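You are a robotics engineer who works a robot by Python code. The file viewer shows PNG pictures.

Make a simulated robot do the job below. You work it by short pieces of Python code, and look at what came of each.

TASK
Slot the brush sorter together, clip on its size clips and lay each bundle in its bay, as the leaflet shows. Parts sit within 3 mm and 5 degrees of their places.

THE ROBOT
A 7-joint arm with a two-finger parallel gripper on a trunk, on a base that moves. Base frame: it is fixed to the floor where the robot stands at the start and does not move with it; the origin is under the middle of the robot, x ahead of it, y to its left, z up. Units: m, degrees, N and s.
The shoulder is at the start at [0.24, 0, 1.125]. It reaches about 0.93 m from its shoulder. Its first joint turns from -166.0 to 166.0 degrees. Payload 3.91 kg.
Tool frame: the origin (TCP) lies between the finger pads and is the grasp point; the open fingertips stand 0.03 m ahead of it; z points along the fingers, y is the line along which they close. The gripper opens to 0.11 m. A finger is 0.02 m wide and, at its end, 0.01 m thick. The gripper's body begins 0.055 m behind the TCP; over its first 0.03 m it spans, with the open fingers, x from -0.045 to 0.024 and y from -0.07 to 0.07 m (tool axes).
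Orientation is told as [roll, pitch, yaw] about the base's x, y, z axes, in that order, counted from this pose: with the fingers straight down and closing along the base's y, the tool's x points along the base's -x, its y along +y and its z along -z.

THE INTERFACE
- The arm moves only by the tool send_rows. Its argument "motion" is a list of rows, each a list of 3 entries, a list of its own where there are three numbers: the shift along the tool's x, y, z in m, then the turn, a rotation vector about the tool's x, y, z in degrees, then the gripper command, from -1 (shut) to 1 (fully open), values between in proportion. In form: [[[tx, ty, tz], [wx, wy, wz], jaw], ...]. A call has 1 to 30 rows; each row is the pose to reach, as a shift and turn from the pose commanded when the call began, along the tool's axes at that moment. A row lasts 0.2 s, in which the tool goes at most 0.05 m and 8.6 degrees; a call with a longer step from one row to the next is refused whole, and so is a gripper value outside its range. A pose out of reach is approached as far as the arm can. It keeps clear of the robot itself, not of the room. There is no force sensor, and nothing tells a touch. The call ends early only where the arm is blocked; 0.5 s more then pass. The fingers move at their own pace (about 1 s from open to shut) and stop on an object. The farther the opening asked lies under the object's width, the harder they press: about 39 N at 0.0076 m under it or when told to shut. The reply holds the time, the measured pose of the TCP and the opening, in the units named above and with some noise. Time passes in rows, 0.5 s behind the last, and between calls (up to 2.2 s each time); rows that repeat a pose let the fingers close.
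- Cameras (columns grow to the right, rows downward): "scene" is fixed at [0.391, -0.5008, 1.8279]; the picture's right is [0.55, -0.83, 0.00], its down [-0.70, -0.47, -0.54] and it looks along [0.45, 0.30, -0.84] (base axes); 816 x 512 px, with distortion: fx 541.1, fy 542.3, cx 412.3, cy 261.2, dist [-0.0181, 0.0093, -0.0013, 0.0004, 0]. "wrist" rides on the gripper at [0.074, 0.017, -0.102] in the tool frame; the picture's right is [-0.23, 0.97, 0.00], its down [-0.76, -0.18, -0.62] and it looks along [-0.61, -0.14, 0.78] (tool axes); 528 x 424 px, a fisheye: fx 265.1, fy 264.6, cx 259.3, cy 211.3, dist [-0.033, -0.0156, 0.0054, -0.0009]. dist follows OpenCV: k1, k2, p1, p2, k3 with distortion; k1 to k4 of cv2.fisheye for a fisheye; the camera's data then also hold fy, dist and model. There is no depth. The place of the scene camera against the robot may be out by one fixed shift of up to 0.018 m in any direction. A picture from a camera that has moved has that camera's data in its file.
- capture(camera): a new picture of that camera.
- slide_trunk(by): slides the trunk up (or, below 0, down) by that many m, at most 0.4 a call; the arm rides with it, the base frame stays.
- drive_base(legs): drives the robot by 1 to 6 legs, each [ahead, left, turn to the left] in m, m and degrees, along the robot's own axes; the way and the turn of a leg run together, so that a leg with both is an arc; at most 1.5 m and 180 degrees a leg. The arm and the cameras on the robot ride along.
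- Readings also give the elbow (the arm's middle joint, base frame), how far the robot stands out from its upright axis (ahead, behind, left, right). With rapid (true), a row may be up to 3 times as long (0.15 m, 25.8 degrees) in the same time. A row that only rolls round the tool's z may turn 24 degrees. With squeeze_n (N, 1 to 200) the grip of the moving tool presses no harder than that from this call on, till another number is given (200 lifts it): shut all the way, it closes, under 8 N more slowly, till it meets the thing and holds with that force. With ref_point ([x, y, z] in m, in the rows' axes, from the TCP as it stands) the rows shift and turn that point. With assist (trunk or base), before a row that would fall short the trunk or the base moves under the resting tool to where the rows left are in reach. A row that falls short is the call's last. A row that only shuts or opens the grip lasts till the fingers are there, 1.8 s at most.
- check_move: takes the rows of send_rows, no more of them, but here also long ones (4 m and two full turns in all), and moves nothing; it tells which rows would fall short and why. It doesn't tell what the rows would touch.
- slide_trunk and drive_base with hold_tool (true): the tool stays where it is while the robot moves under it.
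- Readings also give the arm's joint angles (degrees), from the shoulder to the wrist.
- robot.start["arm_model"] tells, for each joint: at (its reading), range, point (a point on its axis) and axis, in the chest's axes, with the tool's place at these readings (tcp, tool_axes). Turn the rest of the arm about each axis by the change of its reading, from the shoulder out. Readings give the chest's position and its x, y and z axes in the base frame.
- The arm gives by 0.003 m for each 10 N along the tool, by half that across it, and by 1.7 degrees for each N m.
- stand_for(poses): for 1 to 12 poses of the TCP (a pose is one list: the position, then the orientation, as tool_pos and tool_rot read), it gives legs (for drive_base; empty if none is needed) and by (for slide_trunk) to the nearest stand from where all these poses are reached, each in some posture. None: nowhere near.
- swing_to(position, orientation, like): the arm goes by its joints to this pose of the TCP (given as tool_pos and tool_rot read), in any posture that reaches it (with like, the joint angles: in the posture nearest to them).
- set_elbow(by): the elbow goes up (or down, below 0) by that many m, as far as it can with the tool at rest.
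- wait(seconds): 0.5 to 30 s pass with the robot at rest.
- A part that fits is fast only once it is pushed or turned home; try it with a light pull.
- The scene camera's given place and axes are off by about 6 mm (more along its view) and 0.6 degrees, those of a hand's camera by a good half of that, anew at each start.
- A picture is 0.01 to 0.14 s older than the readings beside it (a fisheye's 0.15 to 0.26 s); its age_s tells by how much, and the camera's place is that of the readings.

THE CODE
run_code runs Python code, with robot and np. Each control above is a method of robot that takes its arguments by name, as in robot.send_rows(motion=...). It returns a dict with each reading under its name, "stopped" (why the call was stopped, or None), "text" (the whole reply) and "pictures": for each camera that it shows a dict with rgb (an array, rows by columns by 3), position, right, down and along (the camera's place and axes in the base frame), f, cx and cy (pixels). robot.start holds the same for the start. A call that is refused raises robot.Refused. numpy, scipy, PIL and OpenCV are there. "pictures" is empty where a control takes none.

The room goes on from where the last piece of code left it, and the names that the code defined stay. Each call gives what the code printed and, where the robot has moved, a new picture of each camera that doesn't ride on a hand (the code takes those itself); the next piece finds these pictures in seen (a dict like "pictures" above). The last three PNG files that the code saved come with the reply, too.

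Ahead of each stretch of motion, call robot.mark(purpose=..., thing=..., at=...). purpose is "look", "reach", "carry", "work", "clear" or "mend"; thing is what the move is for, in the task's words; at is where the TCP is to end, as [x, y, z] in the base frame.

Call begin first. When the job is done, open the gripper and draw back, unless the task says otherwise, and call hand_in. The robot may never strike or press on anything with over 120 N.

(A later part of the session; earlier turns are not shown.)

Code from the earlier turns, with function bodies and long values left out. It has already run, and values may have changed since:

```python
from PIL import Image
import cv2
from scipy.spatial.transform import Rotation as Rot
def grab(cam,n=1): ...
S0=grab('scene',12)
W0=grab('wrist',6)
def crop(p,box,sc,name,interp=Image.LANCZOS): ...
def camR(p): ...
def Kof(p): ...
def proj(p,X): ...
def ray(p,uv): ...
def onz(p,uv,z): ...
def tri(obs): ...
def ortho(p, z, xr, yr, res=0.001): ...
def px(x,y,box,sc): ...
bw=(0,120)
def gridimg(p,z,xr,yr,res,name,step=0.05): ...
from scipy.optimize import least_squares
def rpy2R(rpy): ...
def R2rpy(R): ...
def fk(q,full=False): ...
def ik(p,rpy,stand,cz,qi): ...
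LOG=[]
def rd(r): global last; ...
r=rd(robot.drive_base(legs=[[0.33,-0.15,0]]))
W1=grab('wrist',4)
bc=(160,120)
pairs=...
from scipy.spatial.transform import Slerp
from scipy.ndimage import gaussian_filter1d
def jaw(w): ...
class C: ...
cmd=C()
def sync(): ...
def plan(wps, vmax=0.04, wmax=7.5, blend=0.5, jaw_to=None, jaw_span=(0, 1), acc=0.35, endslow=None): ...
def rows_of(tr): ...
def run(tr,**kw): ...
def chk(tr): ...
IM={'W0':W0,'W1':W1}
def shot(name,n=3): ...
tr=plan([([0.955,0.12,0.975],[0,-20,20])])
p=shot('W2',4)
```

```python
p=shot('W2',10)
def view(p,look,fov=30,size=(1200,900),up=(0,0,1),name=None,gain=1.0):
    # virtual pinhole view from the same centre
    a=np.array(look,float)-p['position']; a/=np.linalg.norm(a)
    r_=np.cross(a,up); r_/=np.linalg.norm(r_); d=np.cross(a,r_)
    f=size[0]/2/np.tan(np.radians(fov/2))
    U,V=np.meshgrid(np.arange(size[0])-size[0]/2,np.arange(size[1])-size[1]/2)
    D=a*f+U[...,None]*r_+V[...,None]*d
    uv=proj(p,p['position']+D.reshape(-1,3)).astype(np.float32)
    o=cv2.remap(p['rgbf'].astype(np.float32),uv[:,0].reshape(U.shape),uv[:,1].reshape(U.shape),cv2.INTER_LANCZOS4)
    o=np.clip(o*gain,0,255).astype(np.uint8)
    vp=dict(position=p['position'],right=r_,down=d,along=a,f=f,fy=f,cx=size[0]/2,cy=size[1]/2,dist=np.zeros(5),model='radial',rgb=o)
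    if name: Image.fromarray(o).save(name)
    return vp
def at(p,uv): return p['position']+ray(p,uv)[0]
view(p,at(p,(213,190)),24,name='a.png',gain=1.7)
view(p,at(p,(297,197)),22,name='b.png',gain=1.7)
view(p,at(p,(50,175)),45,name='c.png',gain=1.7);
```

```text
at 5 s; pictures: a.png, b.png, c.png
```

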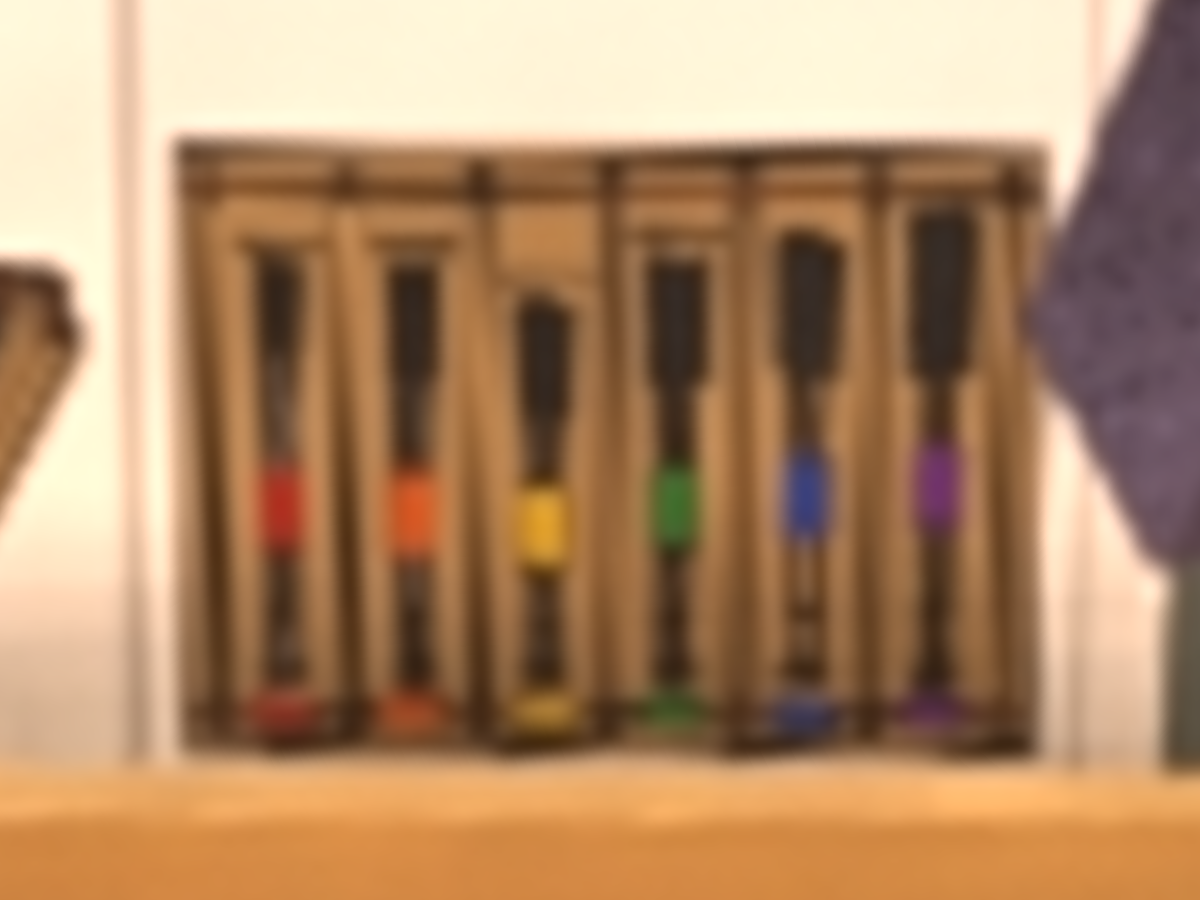

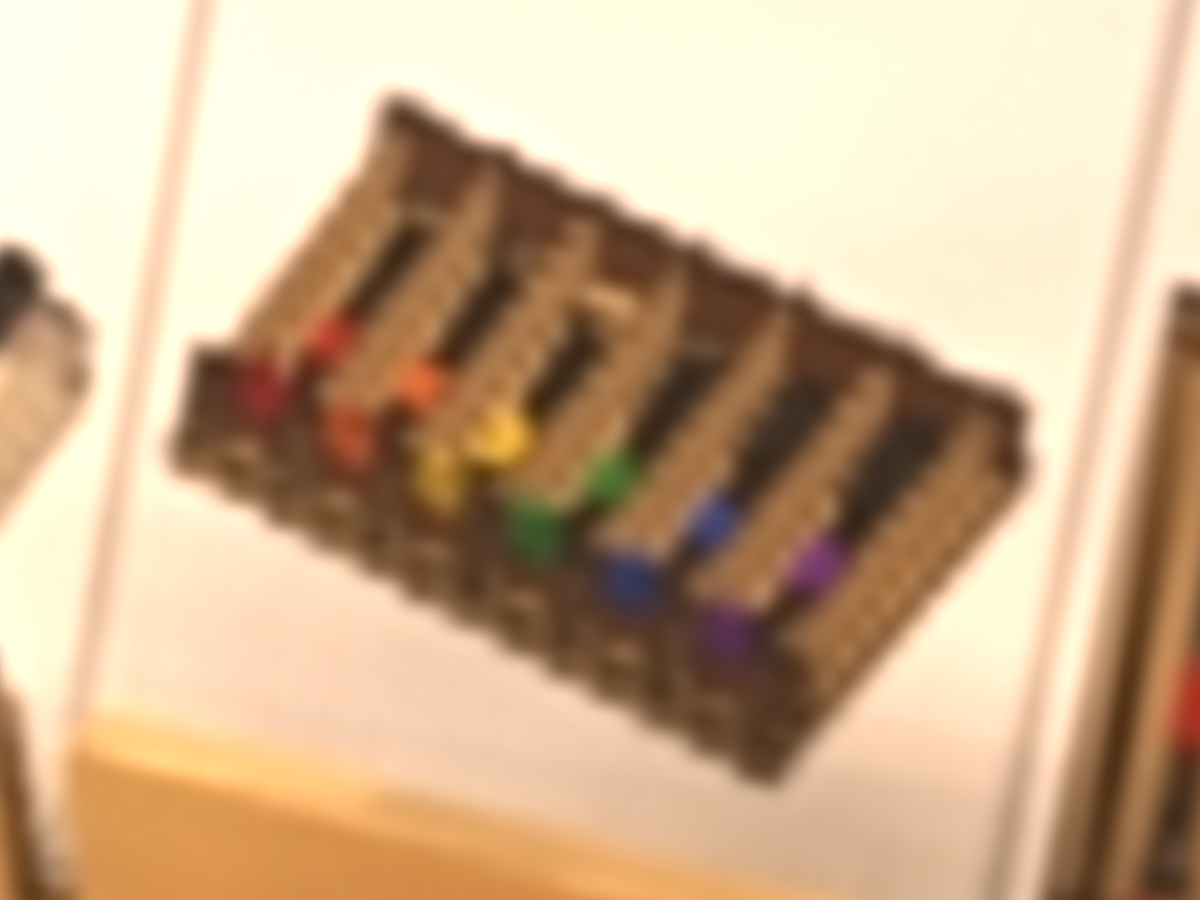

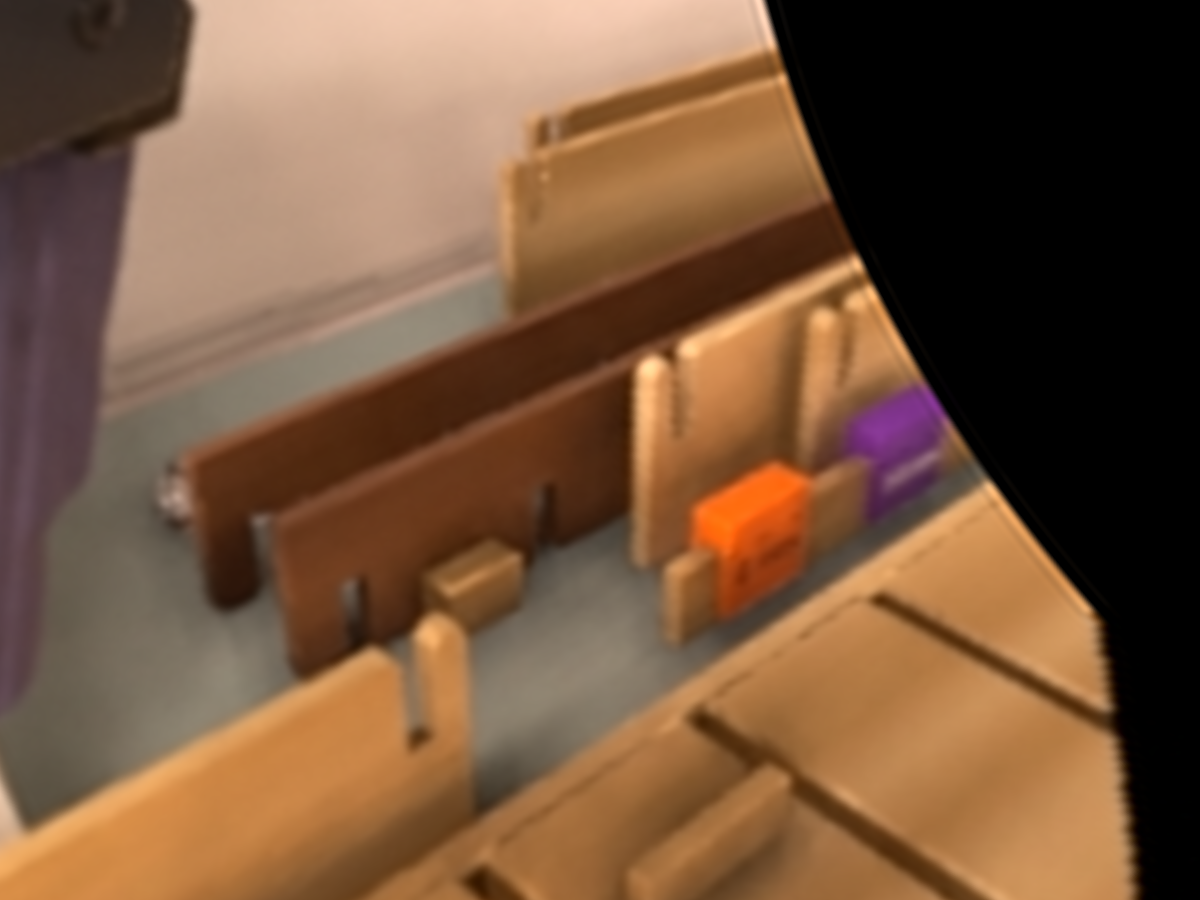

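```python
W2=IM['W2']
o=(0,0)
T={'g2b':((961,594),(681,342)),'g3b':((851,607),(487,337)),'g4b':((740,621),(318,346)),'g5b':((634,638),(180,364)),'D1topR':((724,706),(266,478)),'blue':((1317,285),(1384,98)),'leafBL':((1401,569),(1323,492)),'orange clip':((558,710),(100,461))}
for k,(a,b) in T.items(): print(k,tri([(W1,px(*a,o,3)),(W2,px(*b,o,3))]))
print('leaf TL',tri([(S0,(276.5,8)),(W1,px(1479,962,o,3))]))
print('FROM ABOVE top right',tri([(S0,px(972,1095,(250,0),7)),(W2,px(515,654,o,3))]))
print('FROM ABOVE top left',tri([(S0,px(768,988,(250,0),7)),(W2,px(756,660,o,3))]))
for z in (0.84,0.85,0.86): print(z,onz(W2,[px(266,478,o,3),px(300,477,o,3),px(650,480,o,3),px(1005,500,o,3)],z))
```

```text
g2b (array([1.0733, 0.1109, 0.7454]), [array([-0. ,  0.4]), array([ 0.1, -0.6])])
g3b (array([1.0268, 0.0357, 0.8021]), [array([0.1, 1.2]), array([ 0.2, -1.9])])
g4b (array([ 1.0188, -0.0321,  0.8086]), [array([0.3, 1.9]), array([ 0.2, -3. ])])
g5b (array([ 1.0149, -0.0995,  0.8119]), [array([0.3, 2.1]), array([ 0.1, -3.2])])
D1topR (array([ 1.0422, -0.0456,  0.8562]), [array([0.6, 1.7]), array([-0.5, -2.8])])
blue (array([0.8501, 0.3396, 0.8155]), [array([0.6, 0.5]), array([-0.7, -1.1])])
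leafBL (array([1.0594, 0.4452, 0.8223]), [array([-0.1, -0.7]), array([-0.1,  0.9])])
orange clip (array([ 1.0549, -0.1677,  0.8213]), [array([0.5, 1.9]), array([-0.3, -2.7])])
leaf TL (array([1.2102, 0.4373, 1.076 ]), [array([-1.2, -0.4]), array([-1.1,  0.3])])
FROM ABOVE top right (array([1.1111, 0.0476, 0.8897]), [array([-0.1, -0.8]), array([-0.8, -1.3])])
FROM ABOVE top left (array([1.1168, 0.1396, 0.8867]), [array([-0.7, -1.5]), array([-2.2, -2.5])])
0.84 [[ 1.0632 -0.0593  0.84  ]
 [ 1.0639 -0.0427  0.84  ]
 [ 1.0696  0.0997  0.84  ]
 [ 1.0719  0.2432  0.84  ]]
0.85 [[ 1.053  -0.0515  0.85  ]
 [ 1.0537 -0.0357  0.85  ]
 [ 1.0591  0.0999  0.85  ]
 [ 1.0613  0.2364  0.85  ]]
0.86 [[ 1.0427 -0.0436  0.86  ]
 [ 1.0434 -0.0286  0.86  ]
 [ 1.0485  0.1     0.86  ]
 [ 1.0506  0.2296  0.86  ]]
at 5 s; pictures: none, as the robot has not moved
```

```python
robot.mark(purpose='reach',thing='divider',at=[1.04,0.095,0.935])
tr=plan([([1.04,0.095,0.935],[0,0,88.5])],jaw_to=jaw(0.04))
chk(tr)
run(tr)
p=shot('W3',5)
crop(p,(0,0,528,424),3,'a.png')
```

```text
every row is in reach
t 7.5 stop None pos [1.04, 0.0953, 0.9348] rot [0.2, 0.0, 88.4] w 0.0402 q [-74.9, 87.5, 85.2, 96.1, 91.9, 95.1, 70.9] base [0.3238, -0.1486, 0.3] chest z 1.1215
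   rows 12 err mm [ 0.   0.3 -0.2] deg [ 0.2 -0.  -0.1]
at 7 s; pictures: scene, a.png
```

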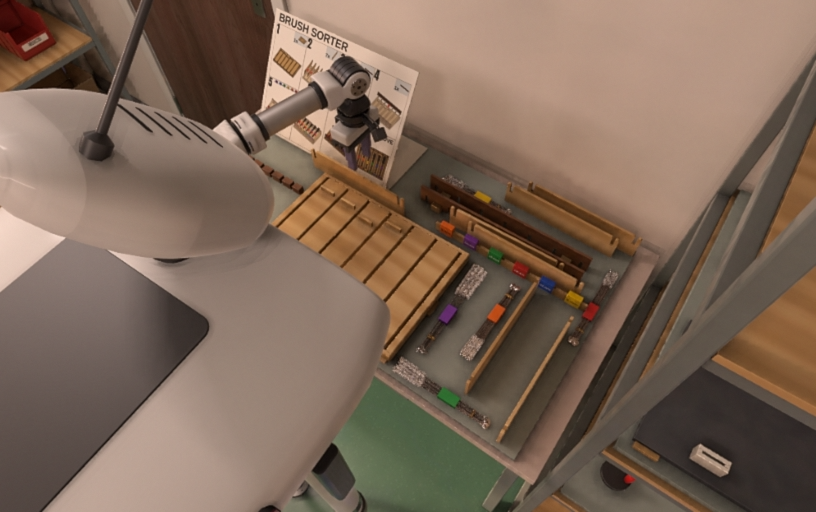

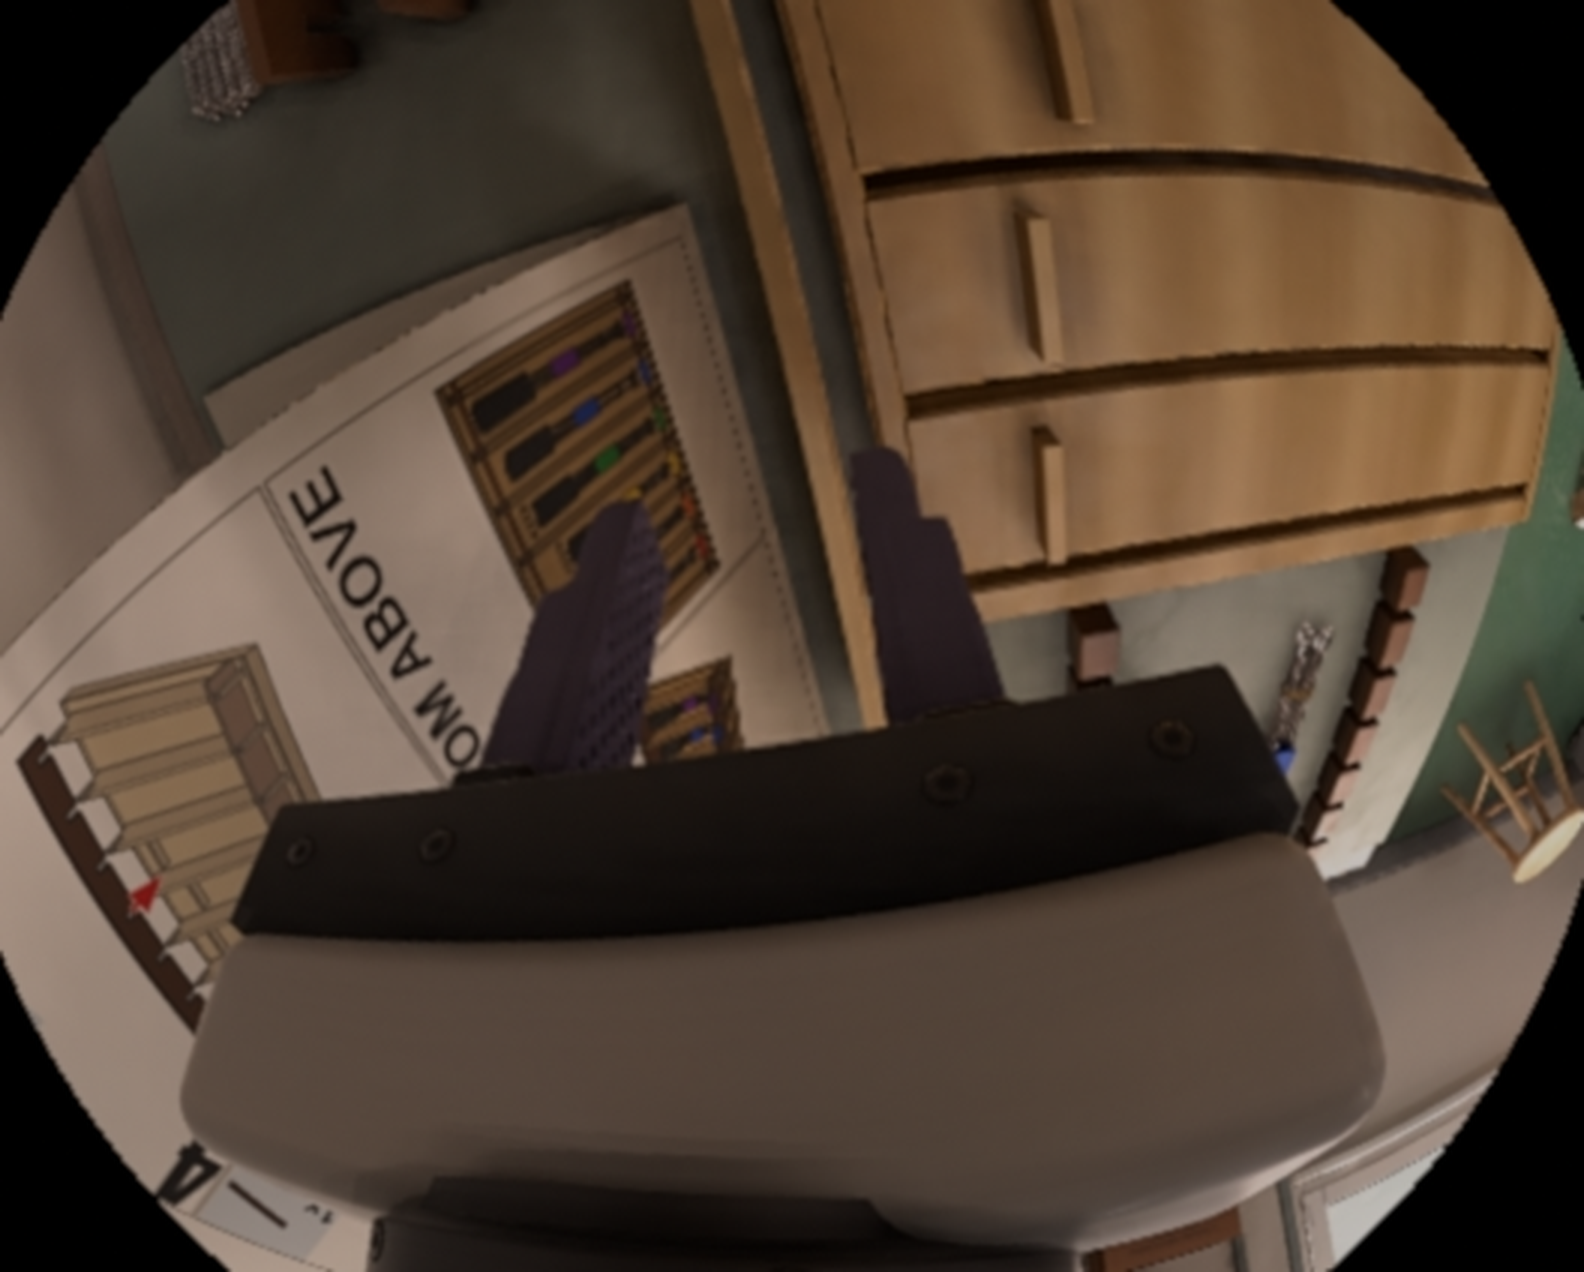

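```python
W3=IM['W3']
for k,p in IM.items():
    Rt=rpy2R(p['tool_rot']); Rc=camR(p).T
    print(k,Rt.T@(p['position']-p['tool_pos']),Rot.from_matrix(Rt.T@Rc).as_rotvec(degrees=True))
crop(W3,(220,0,528,230),5.5,'a.png')
crop(W2,(0,0,360,200),4.6,'b.png')
crop(W1,(70,0,400,240),5,'c.png')
```

```text
W0 [ 0.0736  0.018  -0.1028] [-27.3639 -34.6954  98.9364]
W1 [ 0.0734  0.0183 -0.1024] [-27.451  -34.5734  98.8731]
W2 [ 0.0726  0.0186 -0.1024] [-27.318  -34.6108  98.6461]
W3 [ 0.0724  0.0174 -0.1028] [-27.2851 -34.5589  98.7103]
at 7 s; pictures: a.png, b.png, c.png
```

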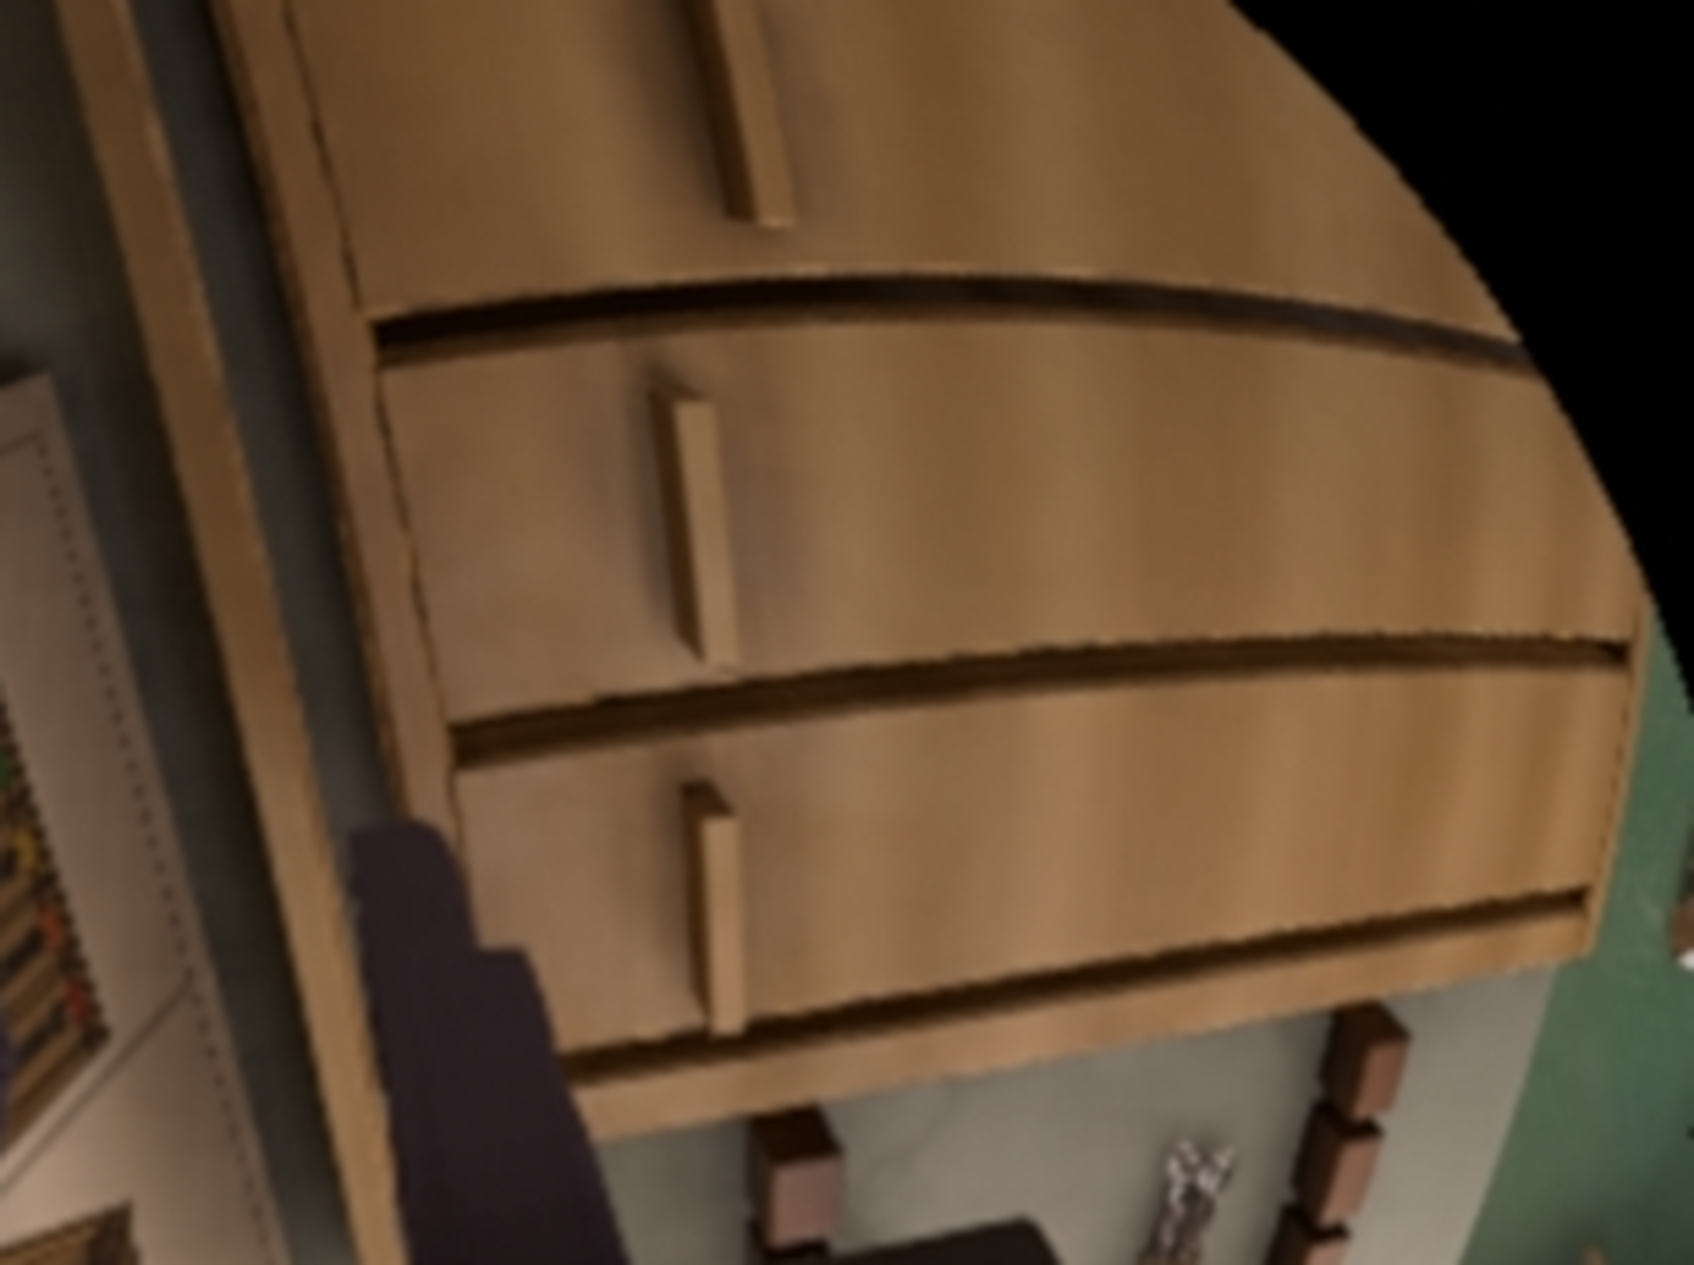

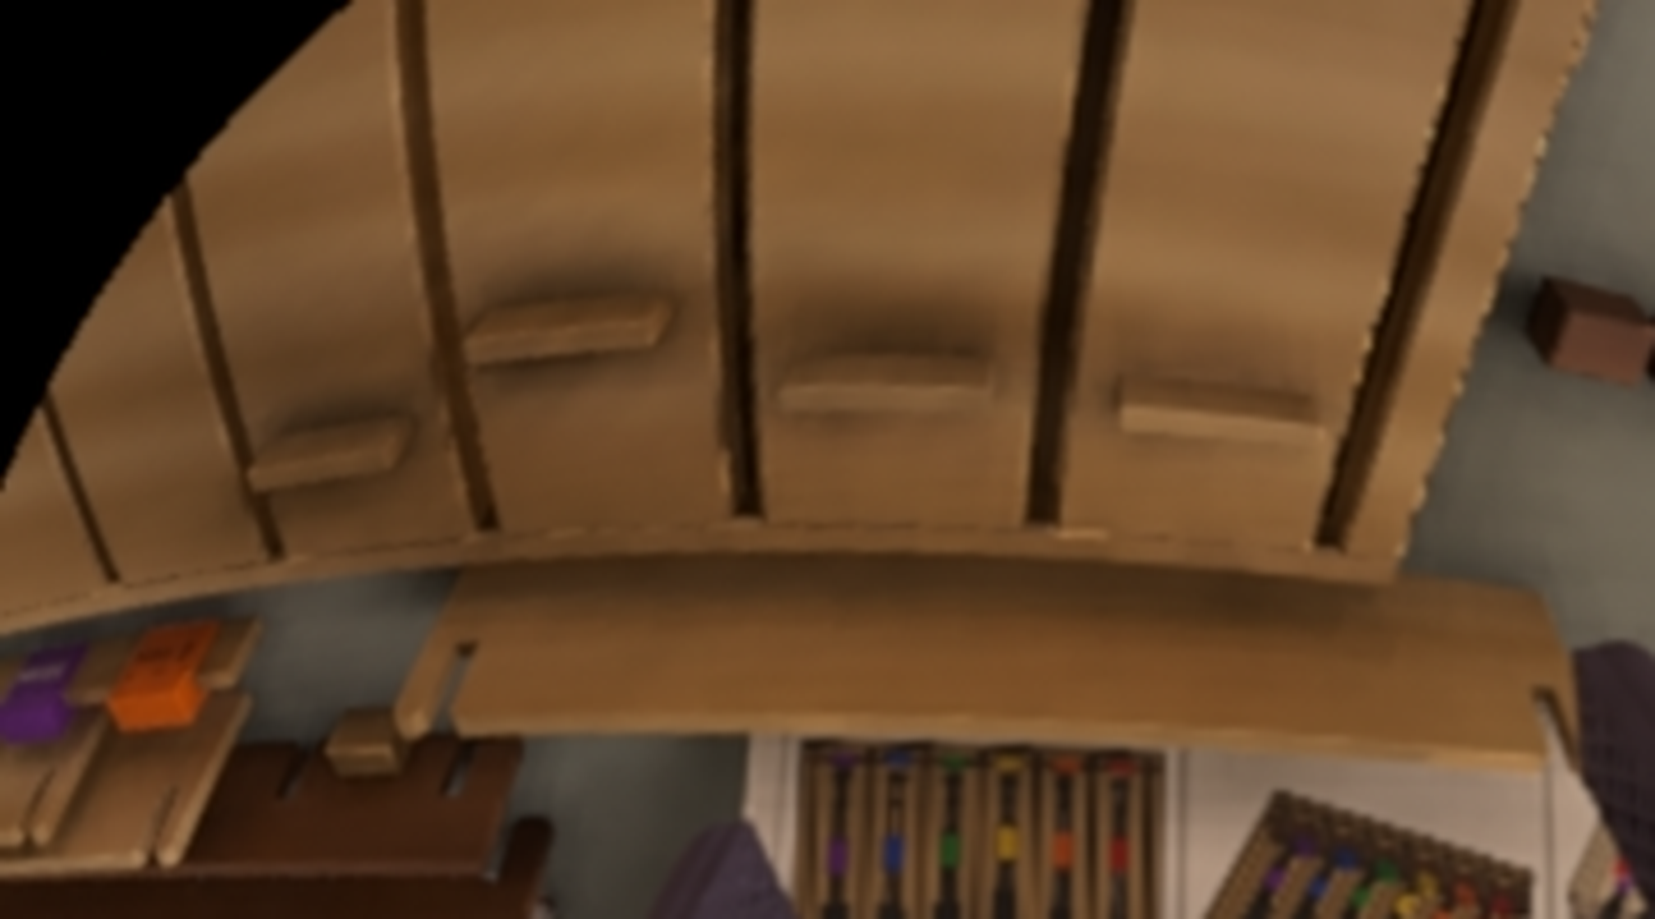

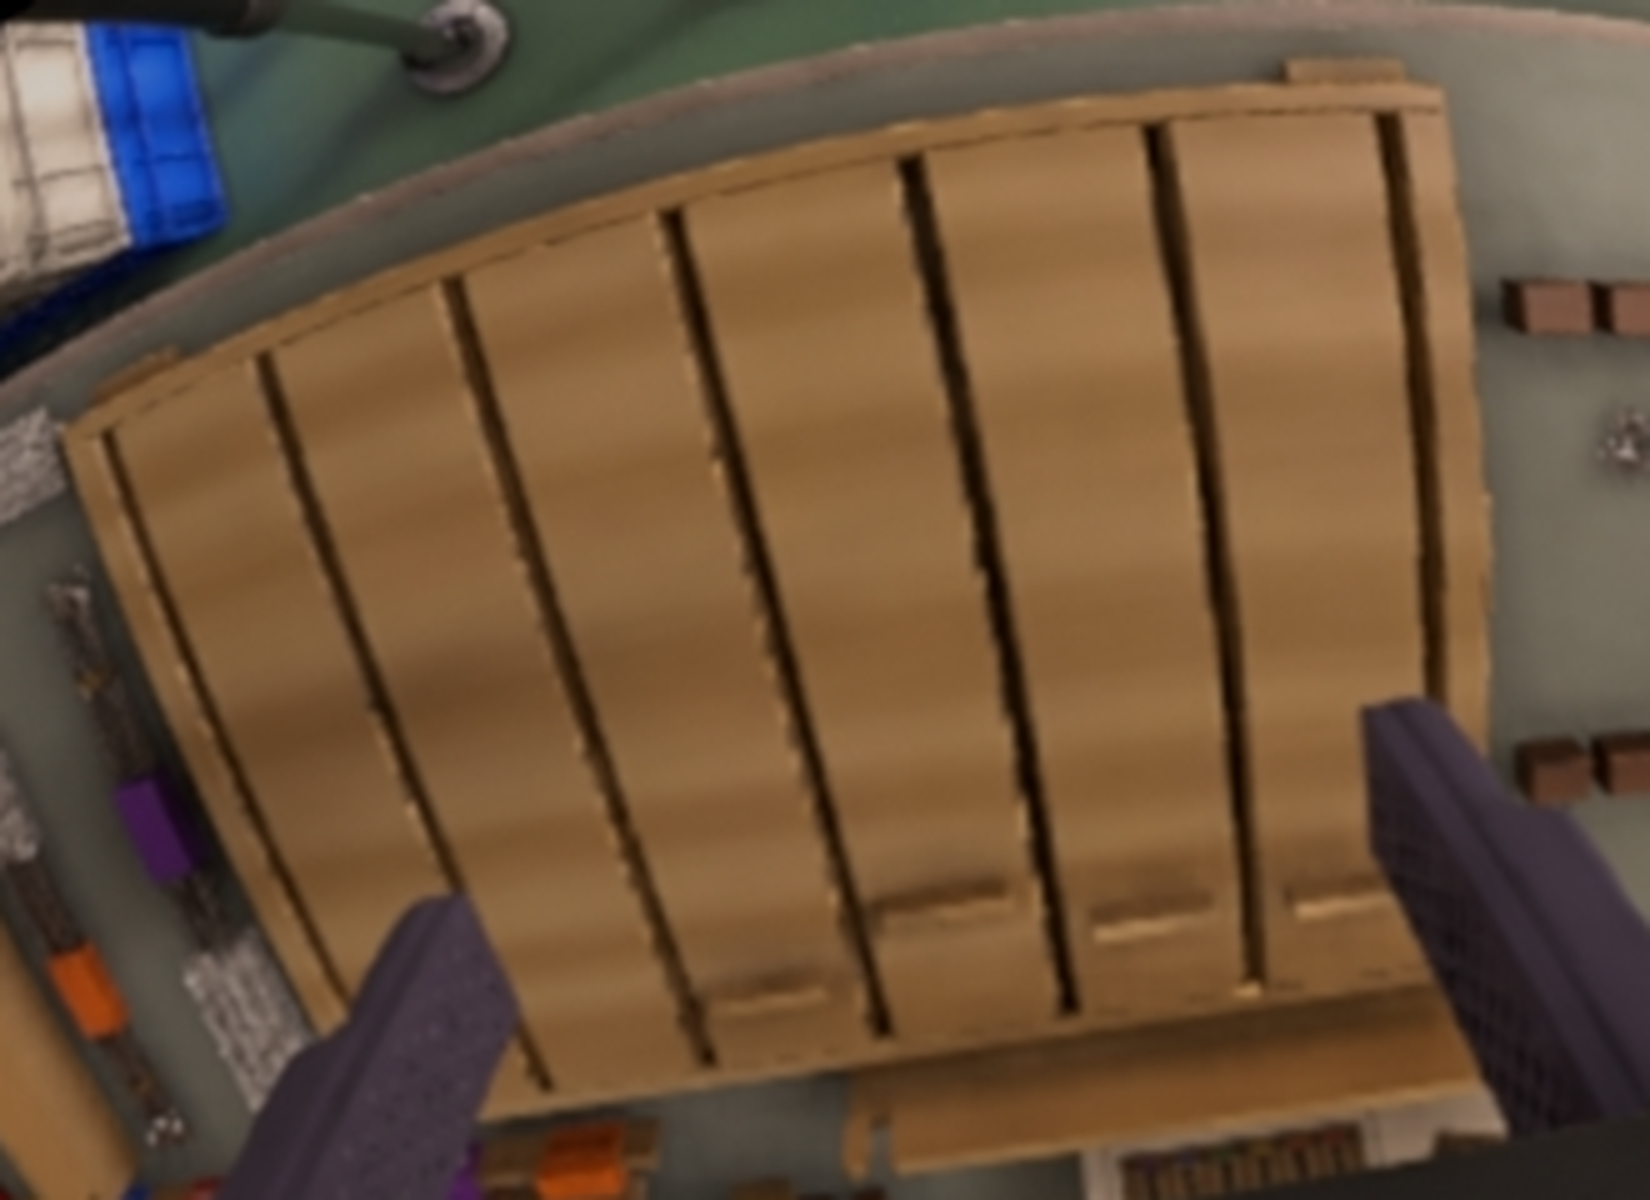

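```python
from scipy.ndimage import map_coordinates
IM['S0']=S0
PRM={}; PRI={}
def addp(n,v,s): PRM[n]=float(v); PRI[n]=(float(v),s)
for a in 'xyz':
    addp('he_t'+a,0,0.003); addp('he_r'+a,0,np.radians(0.4)); addp('sc_t'+a,0,0.012); addp('sc_r'+a,0,np.radians(0.6))
def addimg(k,st=0.0005,sr=0.08):
    for a in 'xyz':
        addp(k+'_t'+a,0,st); addp(k+'_r'+a,0,np.radians(sr))
for k in ('W0','W1','W2','W3'): addimg(k)
def v3(P,n): return np.array([P[n+'x'],P[n+'y'],P[n+'z']])
def rv(v): return cv2.Rodrigues(np.asarray(v,float))[0]
_Rc={}
def cam(k,P=None):
    P=P or PRM; p=IM[k]
    if k not in _Rc or _Rc[k][0] is not p: _Rc[k]=(p,camR(p).T)
    Rc=_Rc[k][1]
    if p['model']=='fisheye':
        pos=p['position']+Rc@v3(P,'he_t'); R=Rc@rv(v3(P,'he_r'))
        if k+'_tx' in P: pos=pos+v3(P,k+'_t'); R=rv(v3(P,k+'_r'))@R
    else:
        pos=p['position']+v3(P,'sc_t'); R=Rc@rv(v3(P,'sc_r'))
    q=dict(p); q.update(position=pos,right=R[:,0],down=R[:,1],along=R[:,2],Rc=R); return q
_camR0=camR
def camR(p): return p['Rc'].T if 'Rc' in p else _camR0(p)
addp('sx',0.87,0.05);addp('sy',-0.02,0.05);addp('sz',0.825,0.05);addp('sa',np.radians(-1.5),0.1);addp('sp',0,0.001);addp('sr',0,0.001)
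addp('P',0.064,0.01);addp('gw',0.007,0.003);addp('gl',0.282,0.02);addp('SL',0.298,0.02);addp('SW',0.42,0.02)
def SR(P): return rv([0,0,P['sa']])@rv([P['sr'],P['sp'],0])
def S(P,u,v,w=0): return np.array([P['sx'],P['sy'],P['sz']])+SR(P)@np.array([u,v,w])
def gv(P,i): return (4-i)*P['P']   # i=1..7 from the left
PO=[]; EO={}
def gend(i,e): return lambda P:S(P,e*P['gl']/2,gv(P,i))
for i,(a) in enumerate([(433,680),(540,750),(646,825),(758,900),(876,978),(998,1060),(1126,1143)],1): PO.append(('S0',gend(i,-1),px(*a,bc,5),0.7))
for i,(a) in enumerate([(838,288),(938,345),(1043,405),(1153,467),(1266,531),(1382,596),(1502,665)],1): PO.append(('S0',gend(i,1),px(*a,bc,5),0.7))
b1=(70,0)
for i,a in enumerate([(1387,113),(1154,123),(908,155),(668,209),(451,277),(261,354),(107,431)],1): PO.append(('W1',gend(i,-1),px(*a,b1,5),0.5))
for i,a in [(2,(1253,985)),(3,(1069,1014)),(4,(883,1039)),(5,(710,1066)),(6,(547,1091))]: PO.append(('W1',gend(i,1),px(*a,b1,5),0.5))
for i,a in enumerate([(1329,547),(1041,523),(748,518),(487,530),(278,559),(115,582)],1): PO.append(('W2',gend(i,1),px(*a,(0,0),4.6),0.5))
b3=(220,0)
for i,e,a in [(3,1,(375,344)),(2,1,(454,748)),(2,-1,(1626,654)),(1,-1,(1584,900))]: PO.append(('W3',gend(i,e),px(*a,b3,5.5),0.5))
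for i,a in [(1,(992,366)),(2,(873,382)),(3,(757,396)),(4,(648,410))]: PO.append(('W0',gend(i,-1),px(*a,bw,3.5),0.7))
def resid(P,imgs=None):
    cs={}; out=[]
    def gc(k):
        if k not in cs: cs[k]=cam(k,P)
        return cs[k]
    for k,fn,uv,s in PO:
        if imgs is None or k in imgs: out.append((proj(gc(k),fn(P))[0]-uv)/s)
    for (k,nm),(fn,vc,s) in EO.items():
        if imgs is None or k in imgs:
            c=gc(k); A,B=fn(P); n=np.cross(A-c['position'],B-c['position']); n/=np.linalg.norm(n)
            out.append(vc@(c['Rc'].T@n)*c['f']/s)
    return np.concatenate(out)
def solve(names=None,imgs=None,show=True):
    names=list(PRM) if names is None else names
    sc=np.array([min(PRI[n][1],0.002) for n in names]); x0=np.array([PRM[n] for n in names])
    mu=np.array([PRI[n][0] for n in names]); sg=np.array([PRI[n][1] for n in names])
    def f(x):
        P=dict(PRM); v=x0+x*sc; P.update(zip(names,v)); r=resid(P,imgs)
        r=np.sign(r)*np.sqrt(2*(np.sqrt(1+r*r)-1))
        return np.r_[r,(v-mu)/sg]
    s=least_squares(f,np.zeros(len(names)),diff_step=None,max_nfev=25,x_scale=1.0)
    PRM.update(zip(names,[float(a) for a in x0+s.x*sc]))
    cov=np.linalg.inv(s.jac.T@s.jac); global SD; SD=dict(zip(names,np.sqrt(np.diag(cov))*sc))
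    if show: print('cost',round(s.cost,1),'n',len(s.fun))
def showp(names):
    for n in names:
        isang=('_r' in n) or n in('sa','sp','sr') or n.endswith('_a') or n.endswith('_l') or n.endswith('_p')
        k=57.2958 if isang else 1000
        print('%s=%.2f(%.2f)'%(n,PRM[n]*k,SD.get(n,0)*k),end='  ')
    print()
solve()
HE=[a+b for a in('he_t','he_r') for b in 'xyz']; SC=[a+b for a in('sc_t','sc_r') for b in 'xyz']; SP=['sx','sy','sz','sa','sp','sr','P','gw','gl','SL','SW']
def IP(k): return [k+a+b for a in('_t','_r') for b in 'xyz']
for g in (HE,SC,SP,IP('W0'),IP('W1'),IP('W2'),IP('W3')): showp(g)
print(np.round(resid(PRM),1))
```

```text
cost 25.8 n 127
he_tx=2.46(1.19)  he_ty=-0.58(1.98)  he_tz=-8.18(1.62)  he_rx=-0.17(0.19)  he_ry=0.17(0.15)  he_rz=-0.43(0.13)  
sc_tx=-16.11(6.06)  sc_ty=5.54(6.51)  sc_tz=14.38(6.14)  sc_rx=-0.06(0.29)  sc_ry=0.09(0.31)  sc_rz=0.25(0.20)  
sx=858.43(1.03)  sy=-15.80(1.19)  sz=835.87(2.77)  sa=-1.68(0.14)  sp=-0.01(0.06)  sr=0.01(0.06)  P=64.21(0.30)  gw=7.00(3.00)  gl=282.71(1.19)  SL=298.00(20.00)  SW=420.00(20.00)  
W0_tx=0.03(0.49)  W0_ty=-0.02(0.49)  W0_tz=-0.00(0.49)  W0_rx=-0.01(0.08)  W0_ry=-0.00(0.07)  W0_rz=0.01(0.08)  
W1_tx=0.40(0.47)  W1_ty=0.31(0.45)  W1_tz=0.18(0.47)  W1_rx=0.03(0.07)  W1_ry=-0.06(0.07)  W1_rz=0.17(0.07)  
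W2_tx=-0.50(0.47)  W2_ty=-0.28(0.46)  W2_tz=-0.03(0.46)  W2_rx=0.01(0.07)  W2_ry=0.05(0.08)  W2_rz=-0.11(0.07)  
W3_tx=0.10(0.49)  W3_ty=-0.02(0.49)  W3_tz=-0.18(0.48)  W3_rx=-0.01(0.08)  W3_ry=-0.01(0.08)  W3_rz=-0.05(0.07)  
[-0.5  0.4 -0.9  0.5 -0.1 -0.1  0.2  0.1 -0.   0.1 -0.2 -0.2 -0.8  0.1  0.3 -0.   0.9  0.2  0.9  0.   0.4 -0.1  0.1 -0.3 -0.  -0.2 -0.2 -0.6 -0.2
 -0.4 -0.3 -0.2  0.   0.1  0.1  0.2 -0.6  0.7 -0.   0.5 -1.1  0.4  0.9  0.3  0.8 -0.6  1.8  0.3  0.8  0.   1.5 -0.1  0.   1.1 -0.2  0.6  0.2 -0.2
  0.  -0.6 -1.3 -3.2 -1.3 -1.   0.5 -0.  -0.7 -0.7 -0.1  1.5 -0.5 -0.2 -0.1 -0.7 -0.6 -0.2 -0.1  0.5  1.   0.5]
at 7 s; pictures: none, as the robot has not moved
```

```python
# nominal mount
tn=np.array([0.0735,0.0180,-0.1026]); Rn=Rot.from_rotvec([-27.355,-34.61,98.79],degrees=True).as_matrix()
print(Rn.T)
def toolcam(P=None,base=None):
    P=P or PRM; q=dict(base or W1); R=Rn@rv(v3(P,'he_r')); q.update(position=tn+Rn@v3(P,'he_t'),Rc=R); return q
def overlay(p,segs=(),pts=(),box=(0,0,528,424),sc=3,name='a.png',gain=1.0,n=30):
    im=np.array(Image.fromarray(np.clip(p['rgbf']*gain,0,255).astype(np.uint8)).crop(box).resize((int((box[2]-box[0])*sc),int((box[3]-box[1])*sc)),Image.LANCZOS))
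    def T(uv): return ((uv+0.5-np.array(box[:2]))*sc-0.5)
    for sg in segs:
        A,B=np.array(sg[0]),np.array(sg[1]); col=sg[2] if len(sg)>2 else (0,255,255)
        X=A+np.linspace(0,1,n)[:,None]*(B-A); uv=T(proj(p,X))
        if np.all(np.abs(uv)<1e5): cv2.polylines(im,[np.round(uv*16).astype(np.int32)],False,col,1,cv2.LINE_AA,4)
    for X in pts:
        uv=T(proj(p,X))[0]; cv2.circle(im,tuple(int(a) for a in np.round(uv*16)),40,(255,0,255),1,cv2.LINE_AA,4)
    Image.fromarray(im).save(name)
def fingers(w,col):
    sg=[]
    for s in(-1,1):
        y=s*w/2
        sg+=[([0.01,y,0.03],[-0.01,y,0.03],col),([0.01,y,0.03],[0.01,y,-0.04],col),([-0.01,y,0.03],[-0.01,y,-0.04],col),([0.01,y,0.03],[0.01,y+s*0.01,0.03],col)]
    return sg
Z=dict(PRM); Z.update({k:0 for k in HE})
def tov(p,w,box,sc,name,gain=2):
    a=toolcam(base=p); b=toolcam(Z,base=p)
    overlay(a,fingers(w,(0,255,255)),box=box,sc=sc,name=name,gain=gain)
    im1=np.array(Image.open(name)); overlay(b,fingers(w,(255,255,0)),box=box,sc=sc,name=name,gain=gain)
    Image.fromarray(np.r_[im1,np.array(Image.open(name))]).save(name)
tov(W0,0.11,(90,130,440,280),4.5,'a.png')
tov(W3,0.0402,(140,135,350,275),5,'b.png',2.5)
```

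```text
[[-0.2283  0.9736  0.001 ]
 [-0.7613 -0.1779 -0.6235]
 [-0.6068 -0.1431  0.7818]]
at 7 s; pictures: a.png, b.png
```

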